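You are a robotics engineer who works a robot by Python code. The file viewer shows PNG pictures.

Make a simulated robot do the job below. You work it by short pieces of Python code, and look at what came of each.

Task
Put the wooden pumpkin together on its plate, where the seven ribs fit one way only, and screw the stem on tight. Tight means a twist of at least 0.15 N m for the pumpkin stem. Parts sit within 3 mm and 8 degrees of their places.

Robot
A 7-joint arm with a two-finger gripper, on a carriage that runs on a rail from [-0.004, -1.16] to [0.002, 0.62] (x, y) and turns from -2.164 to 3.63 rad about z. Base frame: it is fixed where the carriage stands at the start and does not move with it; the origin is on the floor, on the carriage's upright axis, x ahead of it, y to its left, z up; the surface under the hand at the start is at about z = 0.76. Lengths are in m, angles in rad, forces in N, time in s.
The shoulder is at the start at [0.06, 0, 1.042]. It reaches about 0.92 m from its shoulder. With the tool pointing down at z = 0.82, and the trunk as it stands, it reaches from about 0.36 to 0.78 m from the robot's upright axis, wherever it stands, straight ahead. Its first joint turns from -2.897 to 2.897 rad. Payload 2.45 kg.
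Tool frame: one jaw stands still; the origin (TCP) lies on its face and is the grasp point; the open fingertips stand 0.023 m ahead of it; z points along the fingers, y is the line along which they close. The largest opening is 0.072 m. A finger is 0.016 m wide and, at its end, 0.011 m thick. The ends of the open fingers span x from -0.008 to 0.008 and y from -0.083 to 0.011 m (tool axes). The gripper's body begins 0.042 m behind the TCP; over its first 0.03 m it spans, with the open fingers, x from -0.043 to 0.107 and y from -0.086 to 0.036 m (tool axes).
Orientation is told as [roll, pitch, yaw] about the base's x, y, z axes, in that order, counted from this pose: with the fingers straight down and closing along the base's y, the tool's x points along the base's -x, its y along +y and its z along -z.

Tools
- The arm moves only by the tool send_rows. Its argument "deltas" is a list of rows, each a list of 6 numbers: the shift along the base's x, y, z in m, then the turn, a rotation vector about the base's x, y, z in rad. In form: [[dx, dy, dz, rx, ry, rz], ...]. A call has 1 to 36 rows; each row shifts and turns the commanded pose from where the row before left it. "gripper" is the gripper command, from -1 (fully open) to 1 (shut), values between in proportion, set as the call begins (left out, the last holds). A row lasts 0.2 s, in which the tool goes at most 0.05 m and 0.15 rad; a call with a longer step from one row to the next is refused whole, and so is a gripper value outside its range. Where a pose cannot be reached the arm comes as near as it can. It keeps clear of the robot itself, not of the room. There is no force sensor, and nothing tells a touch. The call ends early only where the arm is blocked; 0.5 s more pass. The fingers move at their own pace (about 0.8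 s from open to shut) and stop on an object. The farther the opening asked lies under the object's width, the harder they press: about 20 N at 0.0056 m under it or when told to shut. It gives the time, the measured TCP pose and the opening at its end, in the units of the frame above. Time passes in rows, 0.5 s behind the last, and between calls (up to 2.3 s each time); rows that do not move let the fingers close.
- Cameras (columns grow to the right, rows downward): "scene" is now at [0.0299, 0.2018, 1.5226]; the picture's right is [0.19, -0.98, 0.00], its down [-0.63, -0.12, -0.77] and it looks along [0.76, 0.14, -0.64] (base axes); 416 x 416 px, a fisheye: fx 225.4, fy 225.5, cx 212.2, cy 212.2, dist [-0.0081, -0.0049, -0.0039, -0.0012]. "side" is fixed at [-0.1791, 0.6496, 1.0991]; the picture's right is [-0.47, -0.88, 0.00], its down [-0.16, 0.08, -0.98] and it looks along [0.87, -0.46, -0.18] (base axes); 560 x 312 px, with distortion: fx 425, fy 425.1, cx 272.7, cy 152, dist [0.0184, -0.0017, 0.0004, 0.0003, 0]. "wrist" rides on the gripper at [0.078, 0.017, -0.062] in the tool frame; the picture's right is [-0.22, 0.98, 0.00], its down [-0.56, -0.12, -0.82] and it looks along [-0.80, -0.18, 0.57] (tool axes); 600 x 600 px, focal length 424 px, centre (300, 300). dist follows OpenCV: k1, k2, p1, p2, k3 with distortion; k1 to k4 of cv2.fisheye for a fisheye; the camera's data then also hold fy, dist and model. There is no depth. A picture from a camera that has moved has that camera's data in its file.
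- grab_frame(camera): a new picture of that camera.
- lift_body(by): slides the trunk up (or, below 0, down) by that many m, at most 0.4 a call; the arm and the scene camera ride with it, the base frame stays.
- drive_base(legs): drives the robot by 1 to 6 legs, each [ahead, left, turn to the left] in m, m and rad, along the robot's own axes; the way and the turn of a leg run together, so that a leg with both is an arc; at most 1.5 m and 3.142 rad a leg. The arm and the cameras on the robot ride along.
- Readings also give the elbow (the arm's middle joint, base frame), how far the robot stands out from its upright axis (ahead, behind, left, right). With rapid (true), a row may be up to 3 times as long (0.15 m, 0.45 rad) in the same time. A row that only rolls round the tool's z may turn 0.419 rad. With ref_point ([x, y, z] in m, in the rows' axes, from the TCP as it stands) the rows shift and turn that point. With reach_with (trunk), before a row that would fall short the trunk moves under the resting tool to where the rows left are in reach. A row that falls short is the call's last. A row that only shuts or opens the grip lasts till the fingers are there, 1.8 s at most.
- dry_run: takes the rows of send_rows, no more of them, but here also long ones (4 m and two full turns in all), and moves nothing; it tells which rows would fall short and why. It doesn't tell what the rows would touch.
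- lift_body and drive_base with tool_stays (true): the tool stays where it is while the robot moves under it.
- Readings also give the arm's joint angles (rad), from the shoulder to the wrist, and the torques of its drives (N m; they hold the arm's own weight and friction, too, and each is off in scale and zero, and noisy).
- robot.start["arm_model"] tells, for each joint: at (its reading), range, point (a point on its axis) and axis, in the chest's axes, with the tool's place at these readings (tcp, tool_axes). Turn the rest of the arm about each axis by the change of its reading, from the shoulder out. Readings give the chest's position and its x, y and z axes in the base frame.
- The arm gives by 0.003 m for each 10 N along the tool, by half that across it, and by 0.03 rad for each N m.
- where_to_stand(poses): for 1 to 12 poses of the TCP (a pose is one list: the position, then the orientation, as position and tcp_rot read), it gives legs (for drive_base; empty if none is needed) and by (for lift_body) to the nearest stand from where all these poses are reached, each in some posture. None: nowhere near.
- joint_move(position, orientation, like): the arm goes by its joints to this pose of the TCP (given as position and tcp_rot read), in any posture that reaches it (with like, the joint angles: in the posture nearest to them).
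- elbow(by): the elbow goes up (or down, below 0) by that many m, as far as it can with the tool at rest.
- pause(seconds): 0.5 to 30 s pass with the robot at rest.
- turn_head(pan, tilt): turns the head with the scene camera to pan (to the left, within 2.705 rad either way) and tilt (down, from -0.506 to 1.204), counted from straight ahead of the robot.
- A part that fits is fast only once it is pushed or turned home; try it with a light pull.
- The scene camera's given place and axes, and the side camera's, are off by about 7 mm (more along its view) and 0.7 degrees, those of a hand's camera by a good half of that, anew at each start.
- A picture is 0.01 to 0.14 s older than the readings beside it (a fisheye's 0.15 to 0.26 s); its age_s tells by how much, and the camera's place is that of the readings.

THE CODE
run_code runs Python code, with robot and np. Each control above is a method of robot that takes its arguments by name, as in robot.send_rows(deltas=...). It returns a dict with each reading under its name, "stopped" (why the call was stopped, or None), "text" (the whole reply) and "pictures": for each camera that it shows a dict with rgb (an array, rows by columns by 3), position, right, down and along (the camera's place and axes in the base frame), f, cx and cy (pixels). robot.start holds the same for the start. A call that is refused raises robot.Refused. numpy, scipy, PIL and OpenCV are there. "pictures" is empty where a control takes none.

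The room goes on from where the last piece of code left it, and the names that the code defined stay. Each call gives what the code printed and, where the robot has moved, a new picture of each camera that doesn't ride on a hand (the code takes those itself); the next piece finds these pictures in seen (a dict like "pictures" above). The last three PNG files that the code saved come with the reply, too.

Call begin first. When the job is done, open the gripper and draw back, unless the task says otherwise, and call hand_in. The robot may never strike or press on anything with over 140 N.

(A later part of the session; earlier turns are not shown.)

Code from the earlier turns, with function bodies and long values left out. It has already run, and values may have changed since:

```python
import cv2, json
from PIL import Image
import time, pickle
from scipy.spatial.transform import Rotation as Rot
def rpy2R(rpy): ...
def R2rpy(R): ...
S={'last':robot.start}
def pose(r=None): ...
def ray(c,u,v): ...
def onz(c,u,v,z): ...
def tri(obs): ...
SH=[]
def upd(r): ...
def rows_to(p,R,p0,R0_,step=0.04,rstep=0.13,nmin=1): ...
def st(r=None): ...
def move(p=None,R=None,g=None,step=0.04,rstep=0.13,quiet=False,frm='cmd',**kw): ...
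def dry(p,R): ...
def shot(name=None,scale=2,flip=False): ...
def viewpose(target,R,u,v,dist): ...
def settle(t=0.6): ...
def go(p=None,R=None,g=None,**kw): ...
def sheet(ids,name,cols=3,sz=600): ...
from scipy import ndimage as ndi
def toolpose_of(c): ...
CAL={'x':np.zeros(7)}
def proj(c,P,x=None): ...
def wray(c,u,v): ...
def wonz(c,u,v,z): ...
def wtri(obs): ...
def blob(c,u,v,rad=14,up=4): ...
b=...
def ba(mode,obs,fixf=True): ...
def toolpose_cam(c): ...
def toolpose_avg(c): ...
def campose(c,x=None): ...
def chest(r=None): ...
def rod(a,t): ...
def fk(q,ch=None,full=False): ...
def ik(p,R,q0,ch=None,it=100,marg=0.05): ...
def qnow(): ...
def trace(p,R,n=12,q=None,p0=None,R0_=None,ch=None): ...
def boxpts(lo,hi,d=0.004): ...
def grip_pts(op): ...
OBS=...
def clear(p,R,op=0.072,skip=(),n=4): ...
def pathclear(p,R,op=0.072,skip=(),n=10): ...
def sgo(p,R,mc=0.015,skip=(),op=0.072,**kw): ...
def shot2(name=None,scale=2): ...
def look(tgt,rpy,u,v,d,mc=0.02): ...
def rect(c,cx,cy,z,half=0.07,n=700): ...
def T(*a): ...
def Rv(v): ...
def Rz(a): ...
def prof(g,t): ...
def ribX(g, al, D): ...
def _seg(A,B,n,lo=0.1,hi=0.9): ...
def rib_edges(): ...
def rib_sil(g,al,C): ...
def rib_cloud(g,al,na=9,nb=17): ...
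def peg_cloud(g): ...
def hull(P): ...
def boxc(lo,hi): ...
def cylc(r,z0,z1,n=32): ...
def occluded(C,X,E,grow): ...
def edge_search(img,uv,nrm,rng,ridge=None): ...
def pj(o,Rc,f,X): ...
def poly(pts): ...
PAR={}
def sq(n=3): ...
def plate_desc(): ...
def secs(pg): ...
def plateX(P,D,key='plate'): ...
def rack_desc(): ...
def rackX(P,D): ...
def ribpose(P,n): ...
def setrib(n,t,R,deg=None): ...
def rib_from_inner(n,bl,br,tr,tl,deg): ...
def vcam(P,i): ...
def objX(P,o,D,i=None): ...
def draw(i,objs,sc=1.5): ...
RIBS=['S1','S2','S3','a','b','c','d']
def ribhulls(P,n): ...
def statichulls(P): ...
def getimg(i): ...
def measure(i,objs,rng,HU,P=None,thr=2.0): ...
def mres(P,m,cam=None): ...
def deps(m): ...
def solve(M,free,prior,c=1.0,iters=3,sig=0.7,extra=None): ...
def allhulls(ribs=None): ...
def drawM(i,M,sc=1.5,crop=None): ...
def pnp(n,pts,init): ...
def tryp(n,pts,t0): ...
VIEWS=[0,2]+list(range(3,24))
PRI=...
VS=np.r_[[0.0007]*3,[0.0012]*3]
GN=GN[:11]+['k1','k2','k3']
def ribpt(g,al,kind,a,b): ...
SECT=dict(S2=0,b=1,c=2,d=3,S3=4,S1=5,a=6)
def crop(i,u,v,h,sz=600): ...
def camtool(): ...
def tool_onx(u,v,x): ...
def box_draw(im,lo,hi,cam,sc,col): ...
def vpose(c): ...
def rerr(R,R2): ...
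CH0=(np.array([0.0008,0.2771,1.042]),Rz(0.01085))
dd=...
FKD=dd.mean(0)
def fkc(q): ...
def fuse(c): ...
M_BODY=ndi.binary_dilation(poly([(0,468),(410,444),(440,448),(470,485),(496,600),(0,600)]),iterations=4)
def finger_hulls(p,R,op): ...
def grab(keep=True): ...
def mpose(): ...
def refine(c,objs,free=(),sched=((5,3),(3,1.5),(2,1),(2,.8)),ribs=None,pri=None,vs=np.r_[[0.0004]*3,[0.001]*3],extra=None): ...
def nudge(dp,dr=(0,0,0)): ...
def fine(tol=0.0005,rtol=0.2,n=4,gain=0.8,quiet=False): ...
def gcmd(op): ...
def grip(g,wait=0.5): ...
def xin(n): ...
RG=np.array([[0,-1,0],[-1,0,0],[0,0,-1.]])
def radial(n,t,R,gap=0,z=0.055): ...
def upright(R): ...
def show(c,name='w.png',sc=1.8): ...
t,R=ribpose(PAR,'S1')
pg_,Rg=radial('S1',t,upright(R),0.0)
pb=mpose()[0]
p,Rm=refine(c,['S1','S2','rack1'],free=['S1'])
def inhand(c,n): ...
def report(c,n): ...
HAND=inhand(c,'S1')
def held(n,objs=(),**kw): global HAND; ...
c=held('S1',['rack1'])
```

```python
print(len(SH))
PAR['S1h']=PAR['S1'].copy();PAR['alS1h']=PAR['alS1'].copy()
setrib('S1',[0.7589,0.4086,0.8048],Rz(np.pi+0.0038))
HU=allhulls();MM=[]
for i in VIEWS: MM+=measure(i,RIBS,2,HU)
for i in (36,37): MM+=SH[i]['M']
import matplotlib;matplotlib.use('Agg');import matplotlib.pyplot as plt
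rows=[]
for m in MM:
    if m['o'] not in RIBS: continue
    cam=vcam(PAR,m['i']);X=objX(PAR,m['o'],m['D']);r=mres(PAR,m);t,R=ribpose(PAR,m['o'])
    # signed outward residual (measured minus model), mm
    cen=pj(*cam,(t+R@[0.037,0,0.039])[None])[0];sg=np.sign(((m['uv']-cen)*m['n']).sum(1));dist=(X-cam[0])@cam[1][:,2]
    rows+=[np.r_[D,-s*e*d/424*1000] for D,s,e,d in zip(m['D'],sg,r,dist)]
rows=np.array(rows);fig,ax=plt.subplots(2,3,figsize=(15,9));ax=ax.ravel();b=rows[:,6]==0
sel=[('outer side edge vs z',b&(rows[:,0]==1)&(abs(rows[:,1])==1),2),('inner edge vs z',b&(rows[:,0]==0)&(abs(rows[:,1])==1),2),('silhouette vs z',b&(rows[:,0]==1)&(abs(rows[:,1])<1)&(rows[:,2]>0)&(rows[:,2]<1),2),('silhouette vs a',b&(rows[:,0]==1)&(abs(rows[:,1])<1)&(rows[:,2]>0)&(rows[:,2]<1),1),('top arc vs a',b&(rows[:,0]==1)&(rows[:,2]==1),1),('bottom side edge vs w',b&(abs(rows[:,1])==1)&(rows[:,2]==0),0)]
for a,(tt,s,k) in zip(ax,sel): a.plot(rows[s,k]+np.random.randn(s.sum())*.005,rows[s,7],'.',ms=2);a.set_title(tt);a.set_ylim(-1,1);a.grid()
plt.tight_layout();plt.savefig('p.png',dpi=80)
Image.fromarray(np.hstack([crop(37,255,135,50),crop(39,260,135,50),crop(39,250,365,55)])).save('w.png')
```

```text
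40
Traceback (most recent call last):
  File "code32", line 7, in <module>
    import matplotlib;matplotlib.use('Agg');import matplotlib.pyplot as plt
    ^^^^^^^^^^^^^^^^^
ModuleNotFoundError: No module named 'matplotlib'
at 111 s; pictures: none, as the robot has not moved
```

```python
def resplot(MM):
    rows=[]
    for m in MM:
        if m['o'] in('plate','rack1'): continue
        cam=vcam(PAR,m['i']);X=objX(PAR,m['o'],m['D']);r=mres(PAR,m);t,R=ribpose(PAR,m['o'])
        cen=pj(*cam,(t+R@[0.037,0,0.039])[None])[0];sg=np.sign(((m['uv']-cen)*m['n']).sum(1));dist=(X-cam[0])@cam[1][:,2]
        rows+=[np.r_[D,-s*e*d/424*1000] for D,s,e,d in zip(m['D'],sg,r,dist)]
    rows=np.array(rows);b=rows[:,6]==0;sil=b&(rows[:,0]==1)&(abs(rows[:,1])<1)&(rows[:,2]>0)&(rows[:,2]<1)
    sel=[('outer side edge vs z',b&(rows[:,0]==1)&(abs(rows[:,1])==1),2),('inner edge vs z',b&(rows[:,0]==0)&(abs(rows[:,1])==1),2),('silhouette vs z',sil,2),('silhouette vs a',sil,1),('top arc vs a',b&(rows[:,0]==1)&(rows[:,2]==1),1),('bottom side edge vs w',b&(abs(rows[:,1])==1)&(rows[:,2]==0),0)]
    ims=[]
    for tt,s,k in sel:
        im=np.full((300,500,3),255,np.uint8);x=rows[s,k];x=(x+1)/2 if k==1 else x
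        for y in(75,150,225): cv2.line(im,(0,y),(500,y),(200,200,200))
        for a,e in zip(x+np.random.randn(len(x))*.004,rows[s,7]): cv2.circle(im,(int(10+a*480),int(150-e*150)),1,(0,0,200),-1)
        cv2.putText(im,tt,(5,15),0,.5,(0,0,0));cv2.rectangle(im,(0,0),(499,299),(0,0,0));ims.append(im)
    Image.fromarray(np.vstack([np.hstack(ims[:3]),np.hstack(ims[3:])])).save('p.png')
resplot(MM)
Image.fromarray(np.hstack([crop(37,255,135,50),crop(39,260,135,50),crop(39,250,365,55)])).save('w.png')
```

```text
at 111 s; pictures: p.png, w.png
```

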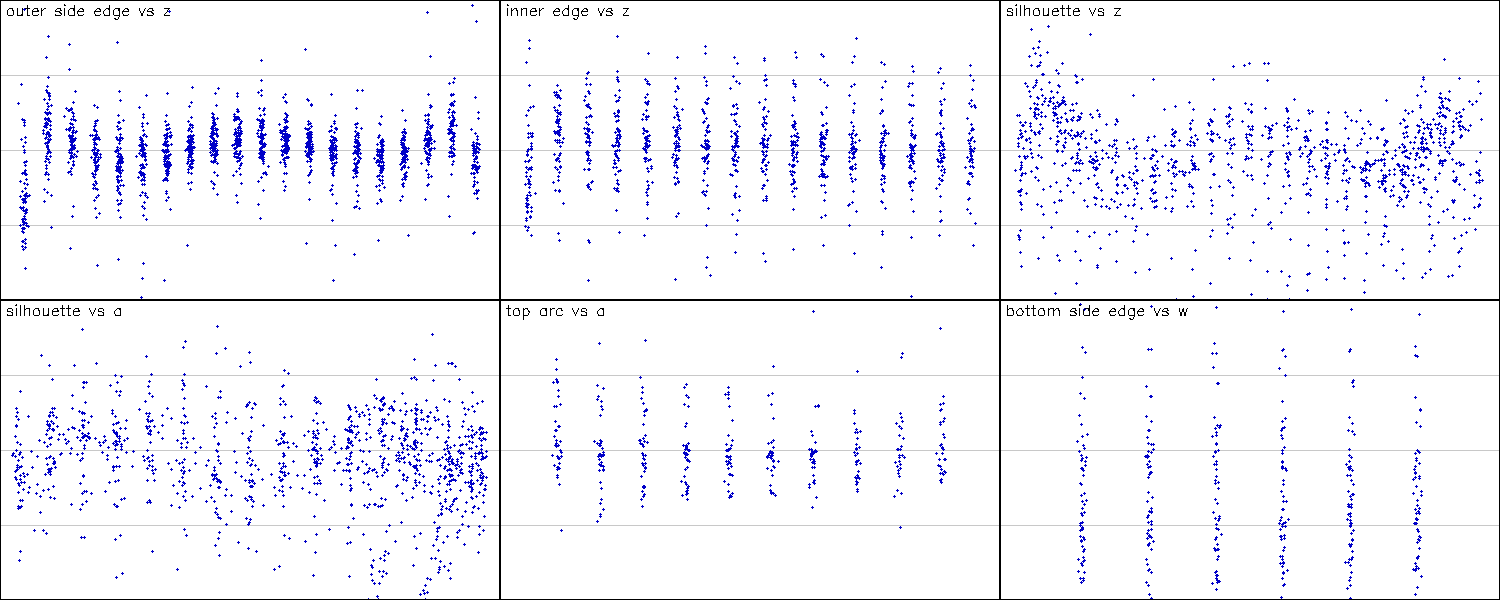

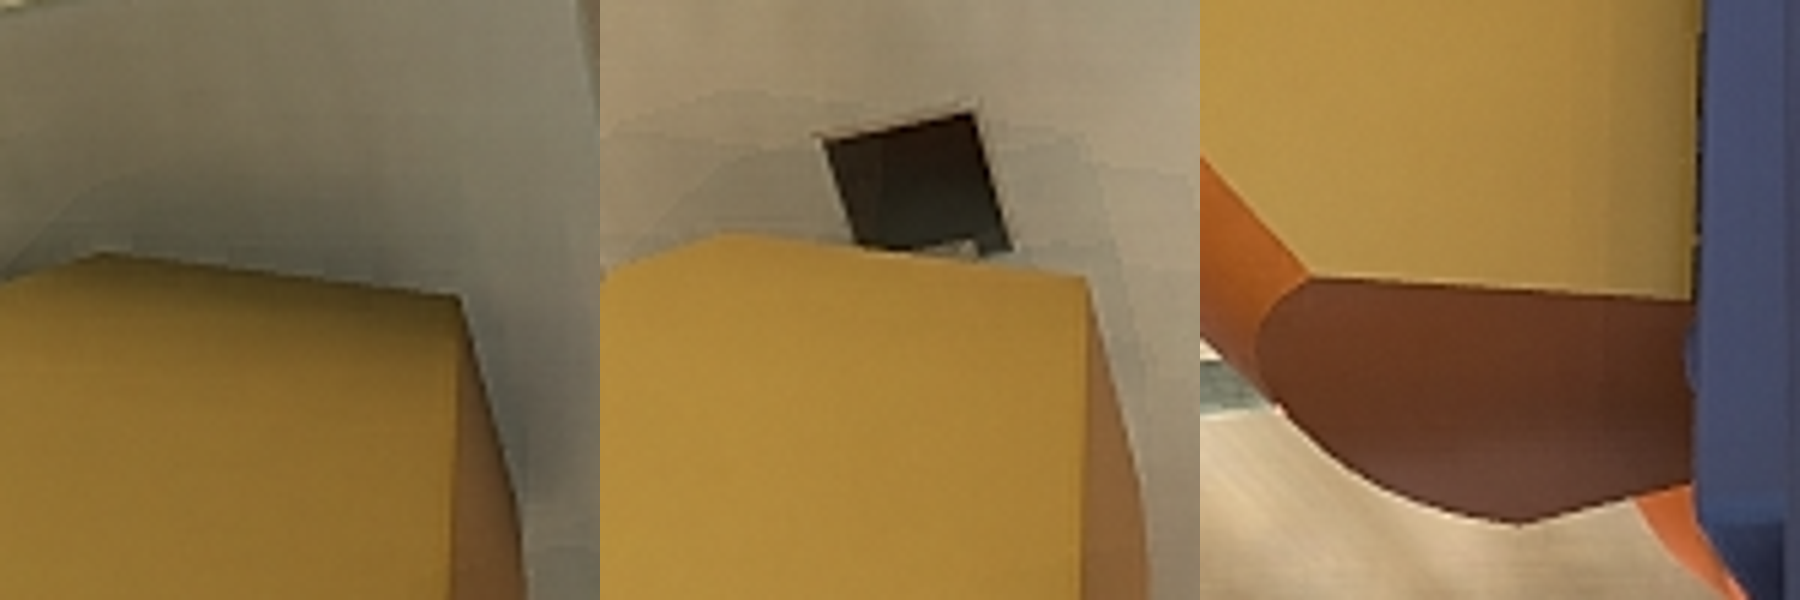

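```python
GN=GN[:14]+['c5','c6','cb','hb','rb2','kw']
PAR['g']=np.r_[PAR['g'][:14],0,0,0.001,0.005,0,0]
def prof(g,t):
    s=2*t-1
    return g[3]+(g[4]-g[2])/2*s+((g[4]+g[2])/2-g[3])*s*s+(1-s*s)*(g[5]*s+g[6]*s*s+g[14]*s**3+g[15]*s**4)
def ribpt(g,al,kind,a,b):
    a=np.asarray(a,float);b=np.asarray(b,float);bev=np.maximum(0,1-b*g[0]/g[17]);gp=g[7]+g[16]*bev
    if kind==0:
        r0=prof(g,b)-g[18]*bev; th=a*(al-np.arcsin(gp/r0)); r=r0+(1-a*a)*(g[11]+g[12]*a*a+g[13]*(r0-0.05)/0.01+g[19]*(al-0.45)/0.15)
        return np.stack([r*np.cos(th),r*np.sin(th),b*g[0]],-1)
    ti=al-np.arcsin(gp/g[1])
    return np.stack([g[1]*np.cos(ti)+0*a,a*g[1]*np.sin(ti),b*g[0]],-1)
def rib_cloud(g,al,na=9,nb=17):
    bs=np.unique(np.r_[np.linspace(0,1,nb),g[17]/g[0],0.03,0.97])
    A,B=np.meshgrid(np.linspace(-1,1,na),bs,indexing='ij')
    return np.vstack([ribpt(g,al,0,A.ravel(),B.ravel()),ribpt(g,al,1,np.array([-1,-1,-1,1,1,1.]),np.array([0,g[17]/g[0],1]*2))])
PRI['g']=(PAR['g'].copy(),np.r_[[0.003]*7,0.0005,0.002,0.001,1e-5,0.003,0.003,0.002,0.005,0.005,0.001,0.002,0.001,0.001])
PAR['S1g']=PAR['S1h'].copy();PAR['alS1g']=PAR['alS1'].copy();PAR['S1g'][2]-=0.02
V2=VIEWS+[36,37,39]
PJ={k:PRI[k] for k in ['cam','g','plate','pg','rack1','r1g']+RIBS};PJ['S1']=PJ['S1h']=PRI['S2']
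for i in VIEWS:
    if 'q' in SH[i]: SH[i]['fp'],SH[i]['fR']=fuse(SH[i]);PJ['v%d'%i]=(np.zeros(6),np.r_[[0.0004]*3,[0.001]*3])
    else: SH[i].pop('fp',None);PJ['v%d'%i]=(np.zeros(6),VS)
for i in(36,37,39): PJ['v%d'%i]=(np.zeros(6),np.r_[[0.0004]*3,[0.001]*3])
for it,(rng,c_) in enumerate([(4,2),(3,1.5),(2.5,1.2),(2,1),(2,.8),(2,.8)]):
    HU=allhulls();M=[]
    for i in VIEWS: M+=measure(i,(['plate'] if i>2 else [])+['rack1']+RIBS,rng,HU)
    for i in(36,37): M+=measure(i,['plate','rack1']+RIBS,rng,dict(HU,fing=finger_hulls(*vpose(SH[i]),SH[i]['op'])))
    H2=allhulls(['S1h','S2','S3']);H2['fing']=finger_hulls(*vpose(SH[39]),SH[39]['op']);M+=measure(39,['plate','rack1','S1h'],rng,H2)
    sdv=solve(M,list(PJ),PJ,c=c_,iters=2)
    r=np.concatenate([mres(PAR,m) for m in M]);print(it,len(r),np.median(np.abs(r)),np.mean(np.abs(r)<1))
CAL['x']=PAR['cam'].copy()
print('cam',PAR['cam'][:3]*1000,np.degrees(PAR['cam'][3:6]))
print(dict(zip(GN,np.round(PAR['g']*1000,2).tolist())))
print('plate',PAR['plate'],np.degrees(secs(PAR['pg'])[0]),PAR['pg'][7:]*1000);print(PAR['rack1'],PAR['r1g']*1000)
for n in RIBS:
    t,R=ribpose(PAR,n);print(n,t,'x',R[:,0],'z',R[:,2],'lowest',round((rib_cloud(PAR['g'],PAR['al'+n][0],15,31)@R.T+t)[:,2].min(),4),'xin',round(xin(n)*1000,2))
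report(SH[39],'S1h');HAND=inhand(SH[39],'S1h');resplot(M);Image.fromarray(drawM(39,M,1.8)).save('w.png')
```

```text
0 9386 0.119030910302622 0.9656935861922011
1 9433 0.1101223793302894 0.9807060320152655
2 9438 0.10505452237853324 0.9819877092604365
3 9436 0.102883004711082 0.9851632047477745
4 9437 0.10100047713611789 0.9846349475468898
5 9435 0.10168620937861114 0.9850556438791733
cam [0.0186 1.8378 3.2448] [ 0.1202 -0.0464 -0.0547]
{'H': 78.07, 'ri': 23.21, 'rb': 41.68, 'rm': 51.77, 'rt': 36.24, 'c3': 0.91, 'c4': 3.53, 'gap': 0.64, 'rp': 33.37, 'ps': 7.88, 'pl': 12.0, 'k1': 4.68, 'k2': 2.2, 'k3': 0.84, 'c5': 0.92, 'c6': 3.99, 'cb': 0.98, 'hb': 5.87, 'rb2': 0.97, 'kw': 0.01}
plate [0.5131 0.3435 0.776  0.    ] [  0.8397  53.7083 113.7275 166.8721 215.8131 267.7082 309.7824] [33.0287  8.4179 61.9559]
[ 0.6109  0.33    0.777  -0.0031] [-111.4078  -41.3479   28.6989  108.7618 -141.1813  128.6301  -19.961    19.9421    8.7025]
S1 [0.7593 0.4082 0.8042] x [-1.      0.0028 -0.0004] z [-0.0004  0.0002  1.    ] lowest 0.8042 xin 22.02
S2 [0.7591 0.3282 0.8041] x [-1.      0.0024 -0.0004] z [-0.0004  0.0001  1.    ] lowest 0.8041 xin 20.6
S3 [0.7589 0.2432 0.8041] x [-1.      0.0019 -0.0003] z [-0.0003 -0.0001  1.    ] lowest 0.8041 xin 20.01
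a [0.5101 0.5093 0.812 ] x [ 0.1882  0.1175 -0.9751] z [ 0.7255 -0.6859  0.0573] lowest 0.7578 xin 21.75
b [0.6848 0.4778 0.812 ] x [-0.2157 -0.059  -0.9747] z [-0.4927  0.8684  0.0565] lowest 0.7578 xin 21.45
c [0.7971 0.4496 0.7399] x [ 0.0023 -0.0018  1.    ] z [ 0.9666  0.2564 -0.0018] lowest 0.7589 xin 19.14
d [0.7336 0.0912 0.7585] x [0.5048 0.8124 0.292 ] z [-0.8493  0.5279 -0.0003] lowest 0.7591 xin 22.37
S1h tcp in rib mm [22.35 -0.58 55.52] xin 22.02 rot vs radial [-0.06 -0.28  0.37] peg tip in tool [ -0.84 -10.95  67.52] {'S1': (88, 0.76), 'rack1': (26, 1.0)}
at 111 s; pictures: p.png, w.png
```

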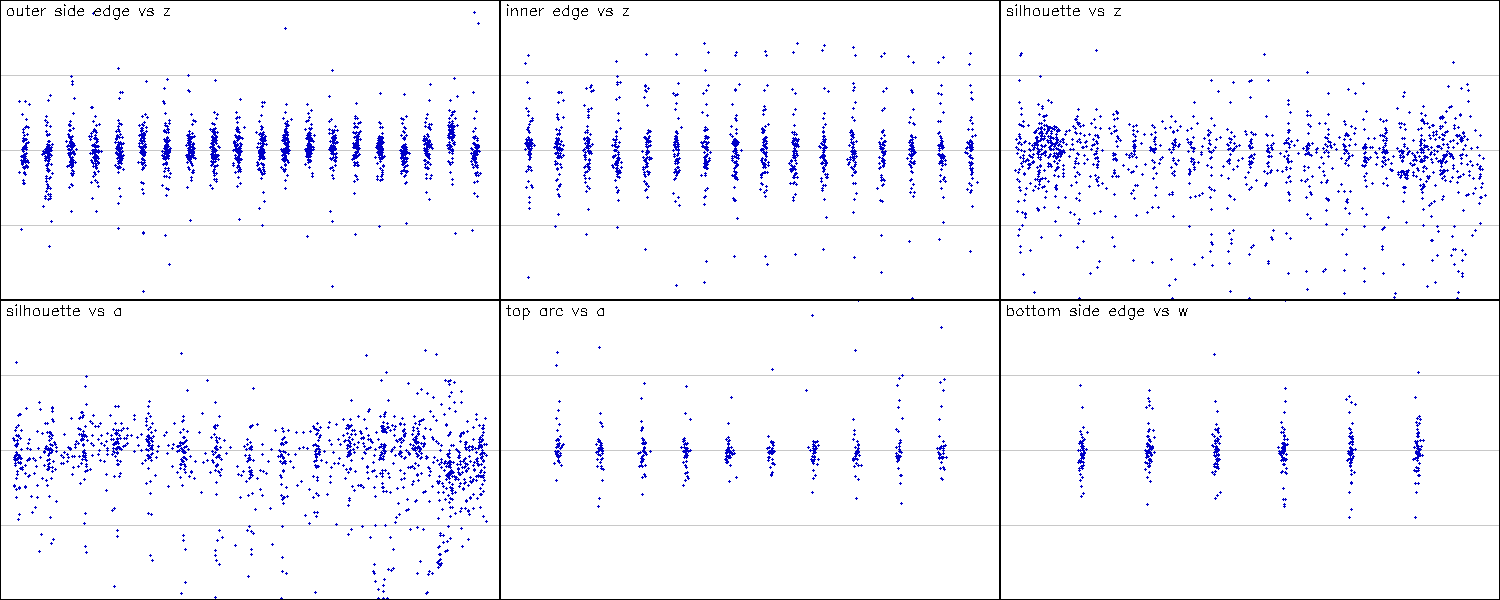

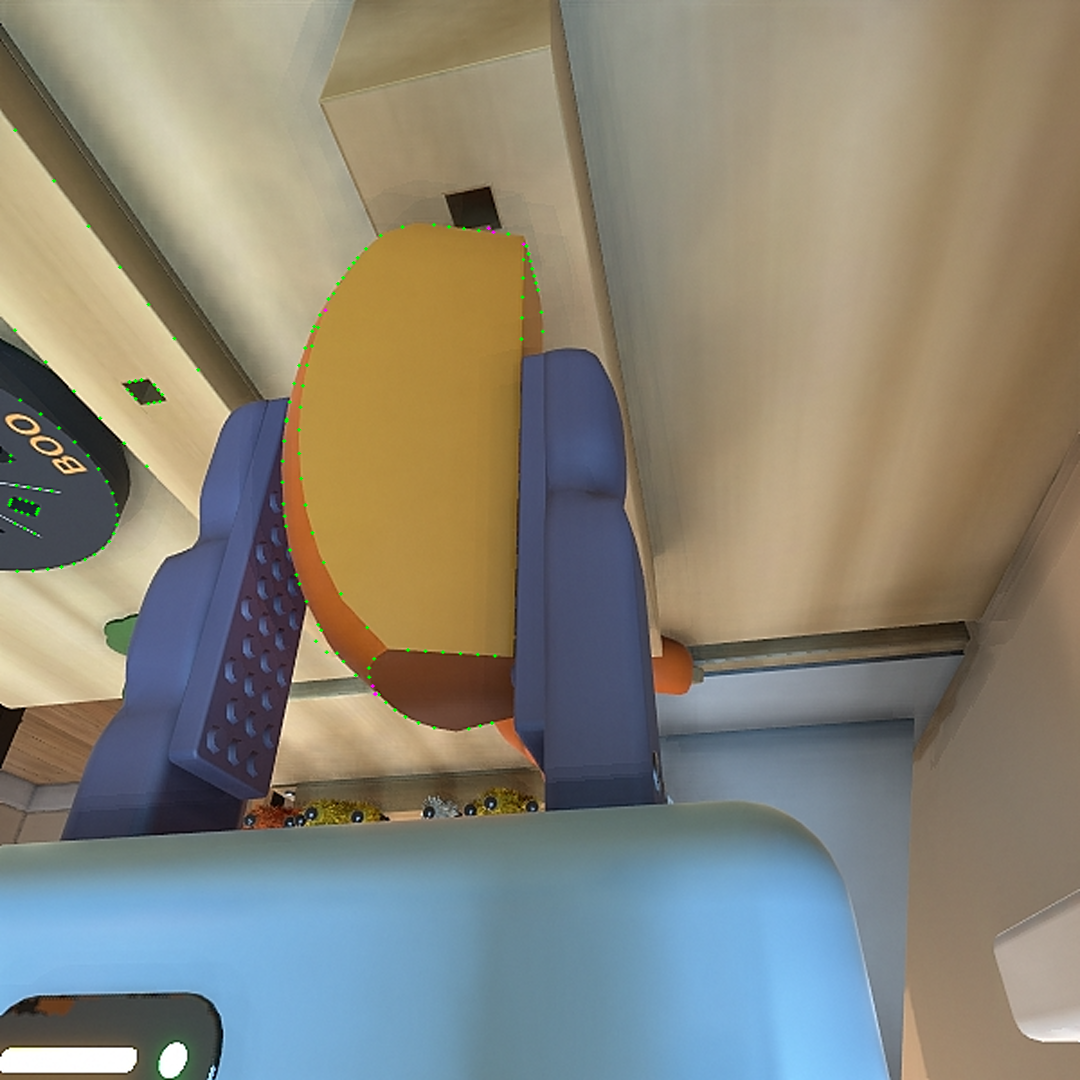

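```python
PAR['S1']=PAR.pop('S1h');PAR.pop('S1g')
for k in('S1','S2','S3','rod','plate'): OBS.pop(k)
OBS['rack2']=([0.705,0.213,0.75],[0.747,0.438,0.8042]);OBS['table'][1][2]=0.759;OBS['table2'][1][2]=0.759;OBS['rack1'][1][2]=0.777
def grip_pts(op):
    tip=lambda y0,s:np.vstack([boxpts([-.008,0,.012],[.008,.0115,.023],.003),boxpts([-.008,0,-.042],[.008,.0145,.012],.003)])*[1,s,1]+[0,y0,0]
    return dict(fix=tip(0,1),mov=tip(-op,-1),body=boxpts([-.043,-.086,-.085],[.043,.036,-.042],.006),cam=boxpts([.05,-.008,-.10],[.112,.042,-.042],.008),wrist=boxpts([-.05,-.05,-.20],[.05,.05,-.085],.012))
S['held']=None
def world_hulls():
    H={n:ribhulls(PAR,n)[0] for n in RIBS if n!=S['held']}
    H['rod']=hull(cylc(0.004,0,0.0905,24)+PAR['plate'][:3]);H['plate']=hull(cylc(0.062,-0.017,0)+PAR['plate'][:3]);return H
def clear(p,R,op=0.072,skip=(),n=4,H=None,G=None):
    out=[];H=H or world_hulls();G=G or allpts(op)
    for gn,P in G.items():
        W=P@R.T+p;cen=W.mean(0)
        for k,(lo,hi) in OBS.items():
            if k in skip or (gn,k) in skip: continue
            d=np.linalg.norm(np.maximum(0,np.maximum(np.array(lo)-W,W-np.array(hi))),axis=1).min();out.append((round(float(d),4),gn,k))
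        for k,E in H.items():
            if k in skip or (gn,k) in skip: continue
            d=(cen@E[:,:3].T+E[:,3]).max()-np.linalg.norm(W-cen,axis=1).max()
            if d<0.03: d=(W@E[:,:3].T+E[:,3]).max(1).min()
            out.append((round(float(d),4),gn,k))
    return sorted(out)[:n]
def allpts(op):
    G=grip_pts(op);n=S['held']
    if n:
        g=PAR['g'];al=PAR['al'+n][0];b=np.linspace(0,1,20)
        G['rib']=np.vstack([rib_cloud(g,al),peg_cloud(g)]+[ribpt(g,al,1,b*0+a,b) for a in(-1,0,1)])@HAND[1].T+HAND[0]
    return G
def pathclear(p,R,op=0.072,skip=(),n=12,frm=None):
    pc,Rc=frm or S['cmd'];rv=Rot.from_matrix(R@Rc.T).as_rotvec();H=world_hulls();G=allpts(op)
    return min(clear(pc+(np.array(p)-pc)*k/n,Rv(rv*k/n)@Rc,op,skip,1,H,G)[0] for k in range(1,n+1))
def sgo(p,R=None,mc=0.015,skip=(),op=None,**kw):
    R=S['cmd'][1] if R is None else R;op=op or S['last']['opening']
    q,e=trace(p,R); assert e<1e-3,('reach',e,q)
    cl=pathclear(p,R,op,skip); assert cl[0]>=mc,cl
    assert move(p,R,quiet=True,**kw);settle();pm,Rm=mpose()
    print('at',np.round(pm,4),'err',np.round((pm-p)*1000,1),rerr(Rm,R),'clear',cl,'q',np.round(qnow(),2))
def seat(n):
    a=secs(PAR['pg'])[0][SECT[n]]+PAR['plate'][3];R=Rz(a);return PAR['plate'][:3]+R@[PAR['pg'][7]-PAR['g'][8],0,0],R
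def tool_for(t,R): Rt=R@HAND[1].T;return t-Rt@HAND[0],Rt
def off(tR,d): return tR[0]+tR[1]@np.array(d,float),tR[1]
S['held']='S1'
sgo(S['cmd'][0]+[0,0,0.095],mc=0.005,step=0.02)
p,R=tool_for(*off(seat('S1'),[0.006,0,0.135]));sgo(p,R,step=0.03,rstep=0.1)
p,R=tool_for(*off(seat('S1'),[0.006,0,0.042]));sgo(p,R,mc=0.006,step=0.015)
PRI['plate']=(None,[0.003,0.003,0.0005,0.02])
c=held('S1',['plate','rack1']);show(c);print((vpose(c)[0]-c['fp'])*1000)
```

```text
at [0.7376 0.4086 0.9744] err [ 0.6  0.1 -0.4] [0.05 0.19 0.11] clear (0.016, 'rib', 'rack2') q [-0.26  1.05 -0.21  0.83 -0.26  1.53  1.22]
at [0.5118 0.3171 0.968 ] err [0.4 1.6 1.5] [-0.13  0.33 -0.16] clear (0.0309, 'rib', 'rod') q [ 0.08  0.5   0.2   1.99 -0.36  0.79  0.06]
at [0.5117 0.317  0.8723] err [ 0.3  1.5 -1.2] [-0.15  0.37 -0.11] clear (0.0095, 'fix', 'rod') q [ 0.03  0.69  0.14  2.03 -0.34  0.52  0.18]
S1 tcp in rib mm [22.44 -0.47 55.39] xin 22.02 rot vs radial [-0.06 -0.38  0.43] peg tip in tool [ -0.84 -10.86  67.4 ] {'S1': (91, 0.96), 'plate': (97, 1.0), 'rack1': (27, 1.0)}
[-0.1485 -0.7899 -0.0177]
at 119 s; pictures: scene, side, w.png
```

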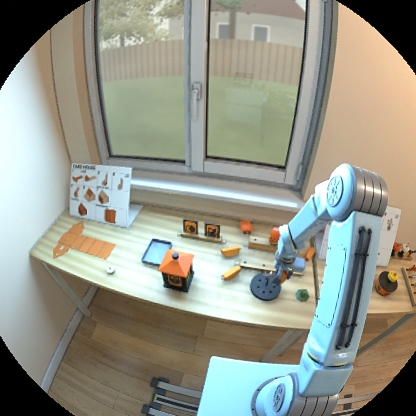

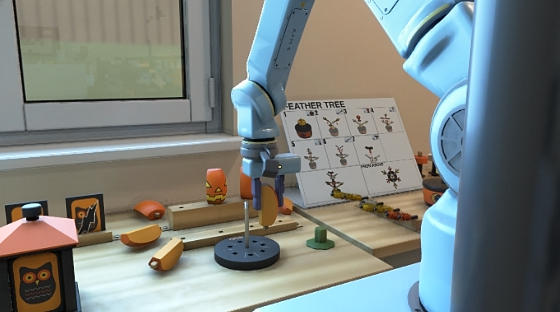

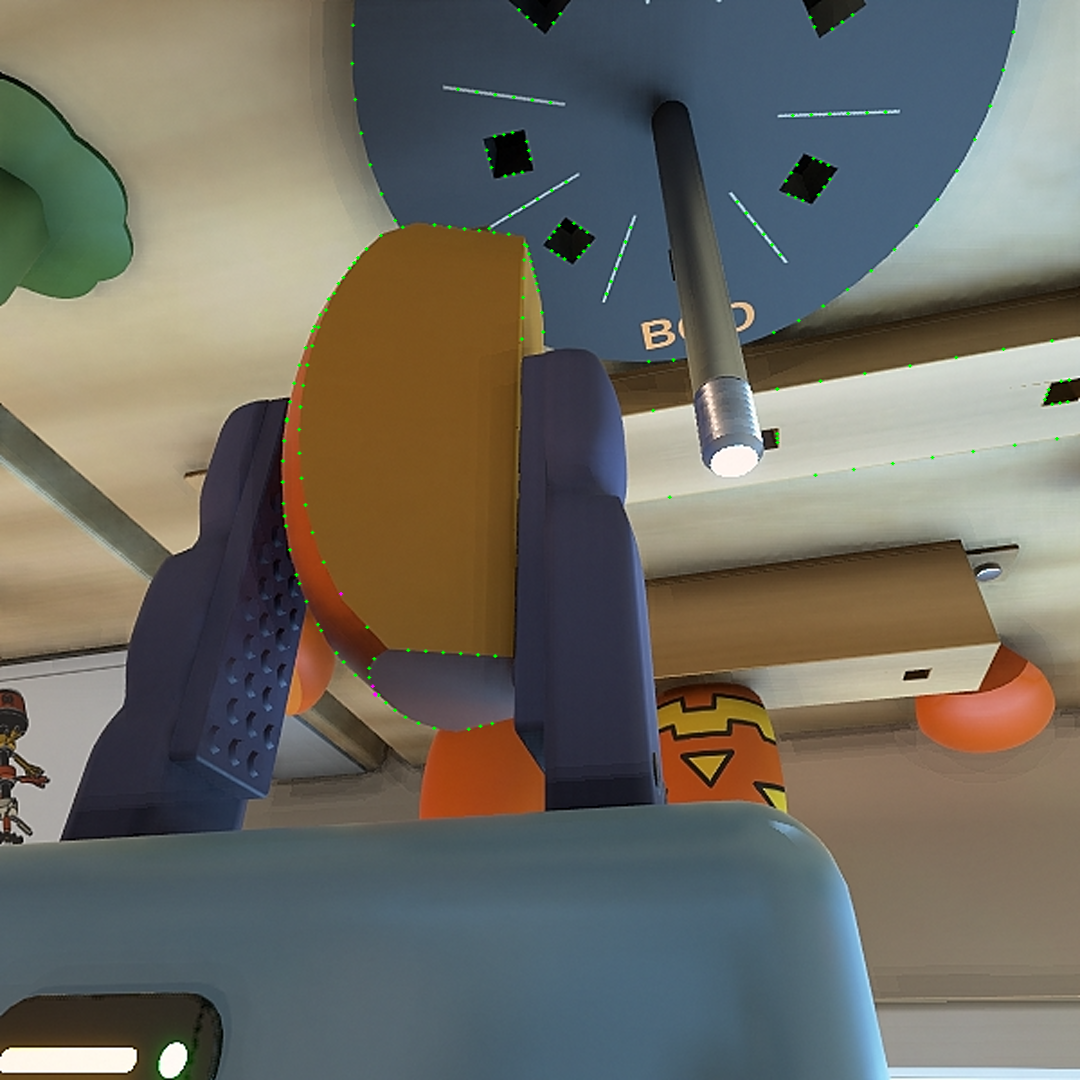

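```python
def pegerr(n,tR):
    g=PAR['g'];pk=np.array([g[8],0,-g[10]]);t,R=ribpose(PAR,n)
    e=tR[1].T@((t+R@pk)-(tR[0]+tR[1]@pk));er=Rot.from_matrix(tR[1].T@R).as_rotvec()
    return e,er
def held(n,objs=(),quiet=False,**kw):
    global HAND
    c=grab();setrib(n,c['fp']+c['fR']@HAND[0],c['fR']@HAND[1]);PRI[n]=(None,np.r_[[0.002]*3,[0.05]*3])
    refine(c,[n]+list(objs),free=[n]+list(kw.pop('free',[])),**kw);HAND=inhand(c,n)
    if not quiet: report(c,n)
    return c
def status(n,tR,objs):
    c=held(n,objs,quiet=True);e,er=pegerr(n,tR);th,Rh=HAND
    print('peg err mm',np.round(e*1000,2),'rot',np.round(np.degrees(er),2),'| tcp in rib',np.round(-Rh.T@th*1000,1),'op',c['op'],c['fit'],'tq',c['tq'][[0,1,2,3,4,5]])
    return c,e,er
def align(n,tR,h,objs,tol=0.0004,rtol=0.4,nmax=6,dx=0):
    for k in range(nmax+1):
        c,e,er=status(n,tR,objs);d=np.array([dx,0,h])-e
        if (np.abs(d[:2]).max()<tol and abs(d[2])<0.0012 and np.degrees(np.abs(er)).max()<rtol) or k==nmax: break
        assert np.linalg.norm(d)<0.012 and np.linalg.norm(er)<0.1
        if abs(d[2])<0.0008: d[2]=0
        dr=-tR[1]@er*0.8 if np.degrees(np.abs(er)).max()>rtol*0.6 else np.zeros(3)
        t,R=ribpose(PAR,n);tip=t+R@[PAR['g'][8],0,-PAR['g'][10]];p=vpose(c)[0]
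        nudge(tR[1]@d*0.8+np.cross(dr,p-tip),dr)
    S['cmd']=vpose(c)
    return c
tR=seat('S1')
p,R=tool_for(*off(tR,[0.0,0,0.018]));sgo(p,R,mc=0.002,step=0.006)
c=align('S1',tR,0.015,['plate','rack1']);show(c)
```

```text
at [0.5119 0.3233 0.8494] err [0.2 1.8 0.1] [-0.13  0.3   0.26] clear (0.0036, 'fix', 'rod') q [ 0.    0.74  0.13  2.03 -0.34  0.47  0.22]
peg err mm [-1.05 -0.03 18.18] rot [-0.31 -0.13  0.2 ] | tcp in rib [22.4 -0.5 55.4] op 0.0335 {'S1': (91, 0.93), 'plate': (96, 1.0), 'rack1': (31, 1.0)} tq [ -0.78 -19.63  -0.22  -4.62  -0.11  -0.13]
peg err mm [-0.2   0.45 16.11] rot [ 0.22 -0.02 -0.36] | tcp in rib [22.4 -0.5 55.4] op 0.0335 {'S1': (91, 0.95), 'plate': (94, 1.0), 'rack1': (29, 1.0)} tq [ -1.1  -19.96  -0.44  -3.88  -0.02  -0.15]
peg err mm [-0.1   0.24 14.99] rot [-0.28 -0.1   0.25] | tcp in rib [22.4 -0.5 55.4] op 0.0335 {'S1': (91, 0.97), 'plate': (97, 1.0), 'rack1': (29, 1.0)} tq [ -0.63 -20.08  -0.39  -4.09  -0.1   -0.17]
at 123 s; pictures: scene, side, w.png
```

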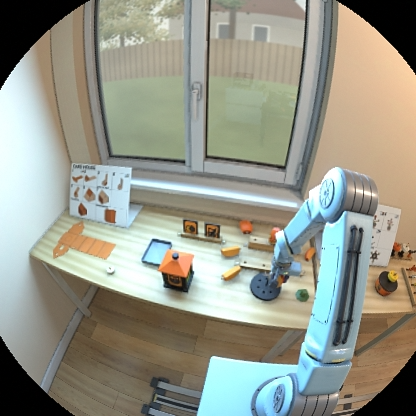

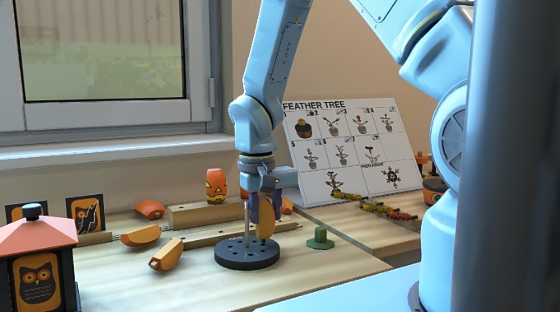

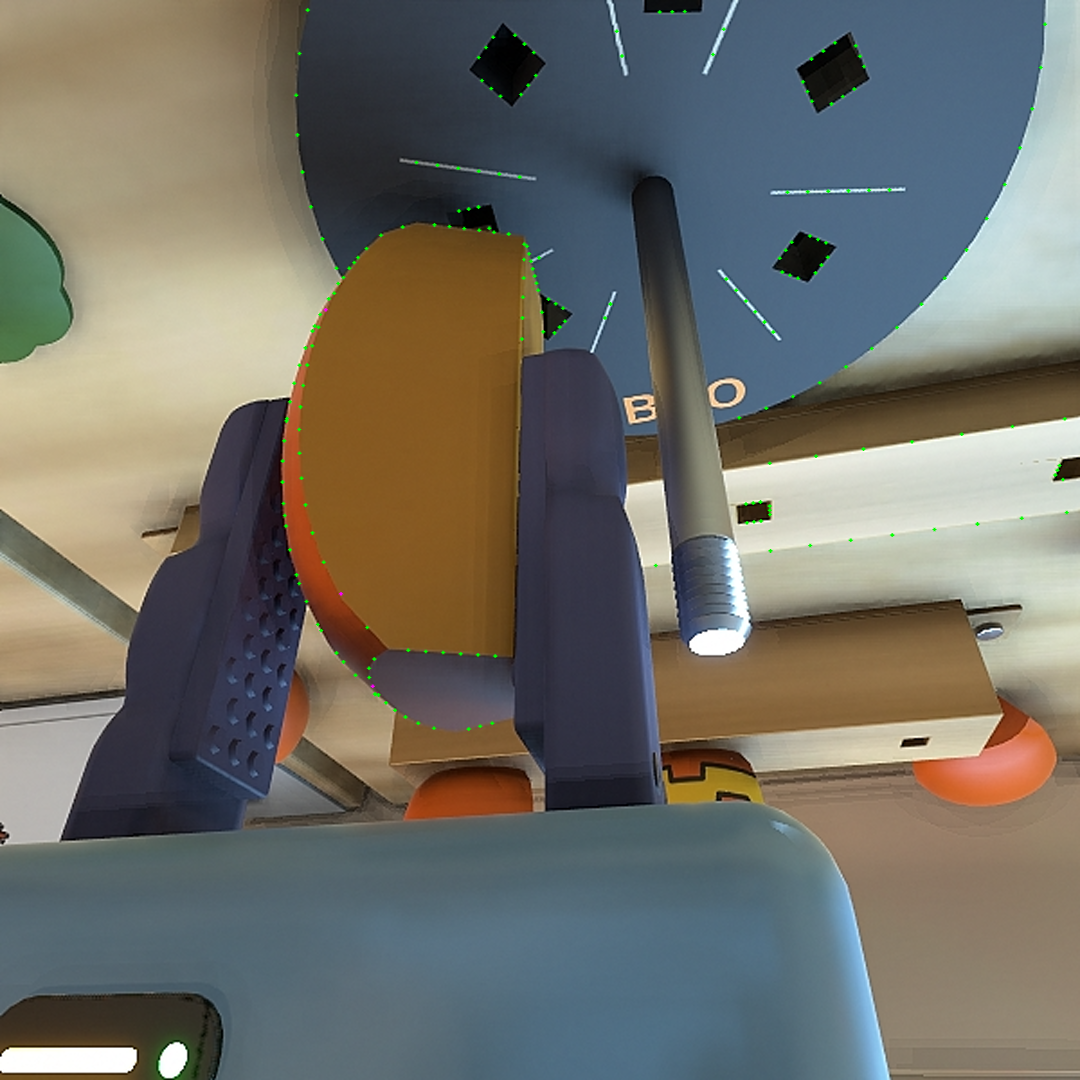

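```python
def descend(n,tR,objs,steps,corr=0.6):
    e=pegerr(n,tR)[0];z0=e[2];tot=0
    for s in steps:
        d=np.array([-e[0]*corr,-e[1]*corr,-s]);d[:2]=np.where(np.abs(e[:2])>0.0003,d[:2],0)
        nudge(tR[1]@d);tot+=s
        c,e,er=status(n,tR,objs);lag=e[2]-(z0-tot)
        if lag>0.003: print('lagging',lag);break
    S['cmd']=vpose(c);S['lag']=lag
    return c
c=descend('S1',tR,['plate','rack1'],[0.002]*7);show(c);print(S['lag'])
```

```text
peg err mm [ 0.88  0.42 12.96] rot [-0.25 -0.14  0.21] | tcp in rib [22.5 -0.4 55.4] op 0.0335 {'S1': (91, 0.98), 'plate': (95, 1.0), 'rack1': (25, 1.0)} tq [ -0.49 -20.52  -0.16  -4.15  -0.12  -0.13]
peg err mm [-0.1   0.17 11.89] rot [-0.23 -0.14  0.26] | tcp in rib [22.4 -0.5 55.4] op 0.0335 {'S1': (91, 0.96), 'plate': (95, 1.0), 'rack1': (28, 1.0)} tq [ -0.63 -20.84  -0.08  -4.17  -0.13  -0.18]
peg err mm [-0.09  0.14  9.13] rot [-0.26 -0.06  0.13] | tcp in rib [22.4 -0.5 55.4] op 0.0335 {'S1': (91, 0.96), 'plate': (92, 1.0), 'rack1': (26, 1.0)} tq [ -0.68 -20.11  -0.2   -4.08  -0.13  -0.08]
peg err mm [0.42 0.21 7.05] rot [-0.37  0.03  0.17] | tcp in rib [22.4 -0.6 55.5] op 0.0335 {'S1': (90, 0.98), 'plate': (92, 1.0), 'rack1': (23, 1.0)} tq [  0.1  -20.17  -1.03  -3.99  -0.21  -0.2 ]
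peg err mm [-0.18  0.11  5.04] rot [-0.25 -0.11  0.08] | tcp in rib [22.4 -0.6 55.4] op 0.0335 {'S1': (90, 0.98), 'plate': (91, 1.0), 'rack1': (24, 1.0)} tq [ -1.43 -19.97  -0.3   -3.99  -0.07  -0.16]
peg err mm [-0.17  0.18  3.08] rot [-0.57 -0.17  0.03] | tcp in rib [22.4 -0.6 55.4] op 0.0335 {'S1': (90, 0.94), 'plate': (91, 1.0), 'rack1': (23, 1.0)} tq [ -0.73 -20.23  -0.3   -5.34  -0.16  -0.57]
peg err mm [-0.14  0.17  0.92] rot [-0.35 -0.09  0.16] | tcp in rib [22.4 -0.6 55.5] op 0.0335 {'S1': (90, 0.93), 'plate': (90, 1.0), 'rack1': (23, 1.0)} tq [ -0.61 -20.09   0.23  -4.63  -0.13  -0.33]
-7.603770038301476e-05
at 130 s; pictures: scene, side, w.png
```

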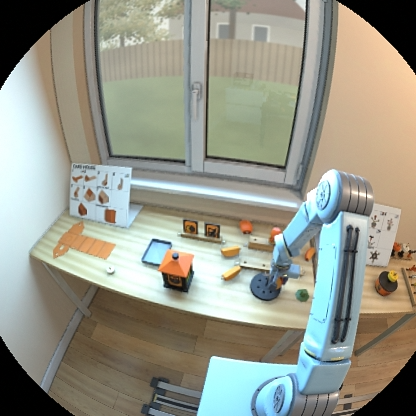

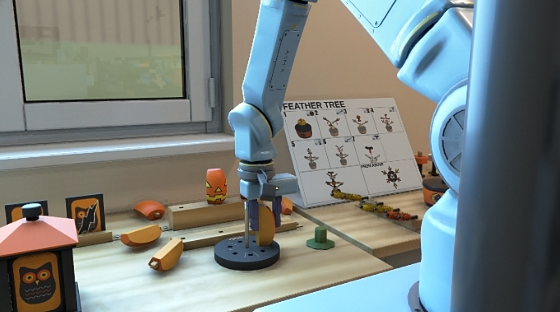

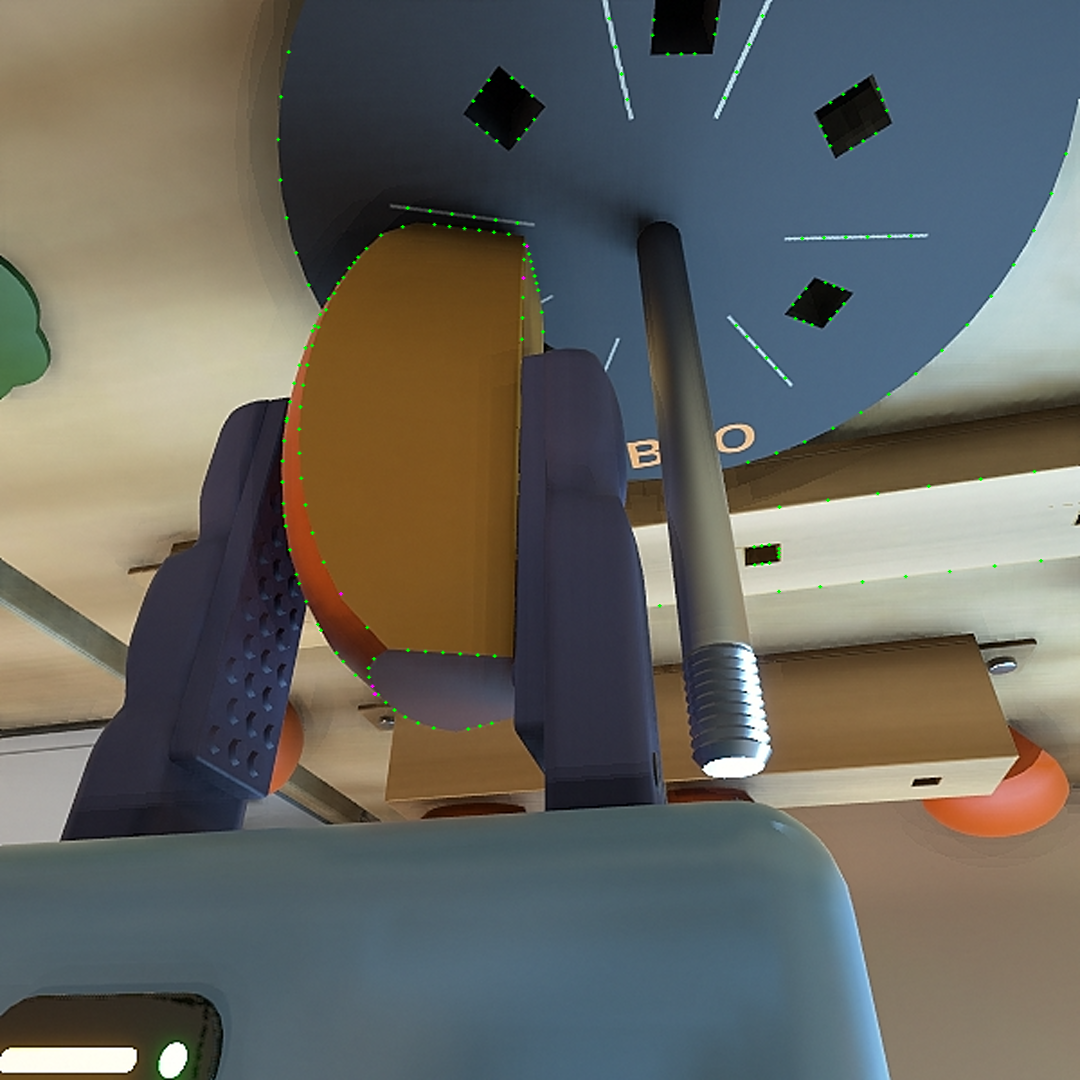

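```python
for s in(0.0015,0.0015,0.001):
    nudge([0,0,-s]);status('S1',tR,['plate','rack1'])
print('pull')
for s in(0.003,0.0015,0.0015):
    nudge([0,0,s]);status('S1',tR,['plate','rack1'])
```

```text
peg err mm [-0.12  0.16  0.22] rot [-0.26 -0.13  0.07] | tcp in rib [22.4 -0.6 55.4] op 0.0335 {'S1': (90, 0.92), 'plate': (90, 1.0), 'rack1': (23, 1.0)} tq [ -0.32 -18.81  -0.29  -3.64  -0.14  -0.26]
peg err mm [-0.12  0.16  0.18] rot [-0.19 -0.13  0.13] | tcp in rib [22.3 -0.6 55.4] op 0.0335 {'S1': (88, 0.95), 'plate': (90, 1.0), 'rack1': (23, 1.0)} tq [ -0.11 -16.77  -0.21  -3.09  -0.14  -0.36]
peg err mm [-0.13  0.22  0.14] rot [-0.03 -0.21  0.16] | tcp in rib [22.3 -0.5 55.4] op 0.0335 {'S1': (89, 0.96), 'plate': (91, 1.0), 'rack1': (23, 1.0)} tq [ -2.49 -15.76   0.31  -3.31   0.08  -0.42]
pull
peg err mm [-0.17  0.12  0.19] rot [-0.15 -0.15  0.2 ] | tcp in rib [22.3 -0.5 55.4] op 0.0335 {'S1': (89, 0.94), 'plate': (91, 1.0), 'rack1': (23, 1.0)} tq [ -1.53 -19.32   0.88  -3.55   0.13  -0.07]
peg err mm [-0.18  0.02  1.06] rot [-0.23  0.1   0.2 ] | tcp in rib [22.3 -0.5 55.4] op 0.0335 {'S1': (89, 0.94), 'plate': (90, 1.0), 'rack1': (23, 1.0)} tq [ -1.43 -20.34   0.08  -4.13  -0.01  -0.2 ]
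peg err mm [-0.21 -0.17  2.41] rot [-0.19 -0.14  0.17] | tcp in rib [22.3 -0.5 55.3] op 0.0335 {'S1': (89, 0.94), 'plate': (90, 1.0), 'rack1': (23, 1.0)} tq [ -2.1  -19.94   0.68  -3.76   0.13  -0.24]
at 136 s; pictures: scene, side
```

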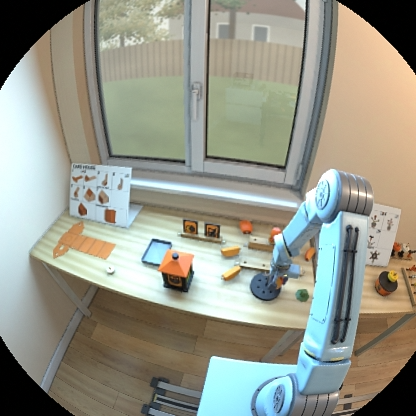

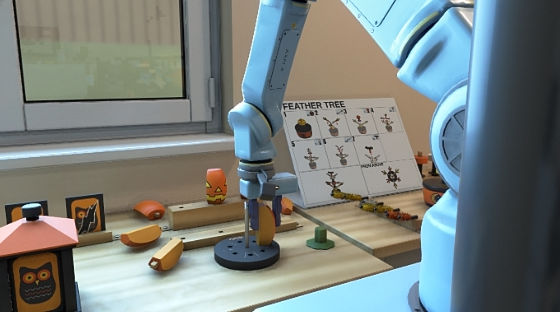

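```python
nudge([0,0,-0.0028]);c,e,er=status('S1',tR,['plate','rack1'])
def look_static(objs,free=(),**kw):
    c=grab()
    for n in free:
        if n in RIBS: PRI[n]=(None,np.r_[[0.002]*3,[0.05]*3])
    refine(c,objs,free=free,**kw);return c
def release(n,tR,objs,back=0.0015,opn=0.048,up=0.07):
    grip(gcmd(opn));S['held']=None
    c=look_static([n]+objs,[n]);p,R=vpose(c)
    gap=xin(n)-(tR[1].T@(p-tR[0]))[0]
    nudge(-tR[1][:,0]*(back-gap))
    c=look_static([n]+objs,[n]);p,R=vpose(c);e,er=pegerr(n,tR)
    print('gap',round(1000*(xin(n)-(tR[1].T@(p-tR[0]))[0]),2),'peg err',np.round(e*1000,2),np.round(np.degrees(er),2))
    S['cmd']=(p,R)
    move(p+[0,0,0.05],step=0.005,quiet=True);settle()
    c=look_static([n]+objs,[n]);e,er=pegerr(n,tR);print('after: peg err',np.round(e*1000,2),np.round(np.degrees(er),2),c['fit'])
    move(p+[0,0,up+0.02],step=0.02,quiet=True);settle()
    return c
c=release('S1',tR,['plate','rack1']);show(c)
```

```text
peg err mm [-0.17 -0.29  0.64] rot [-0.19 -0.18  0.23] | tcp in rib [22.3 -0.5 55.4] op 0.0335 {'S1': (89, 0.94), 'plate': (93, 1.0), 'rack1': (23, 1.0)} tq [ -2.22 -19.53   0.38  -3.54   0.12  -0.27]
opening 0.0474
gap 0.93 peg err [-0.09 -0.29  0.17] [ 0.1  -0.04  0.33]
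after: peg err [-0.13 -0.42  0.52] [ 0.15 -0.08  0.5 ] {'S1': (113, 0.95), 'plate': (67, 1.0), 'rack1': (68, 1.0)}
at 143 s; pictures: scene, side, w.png
```

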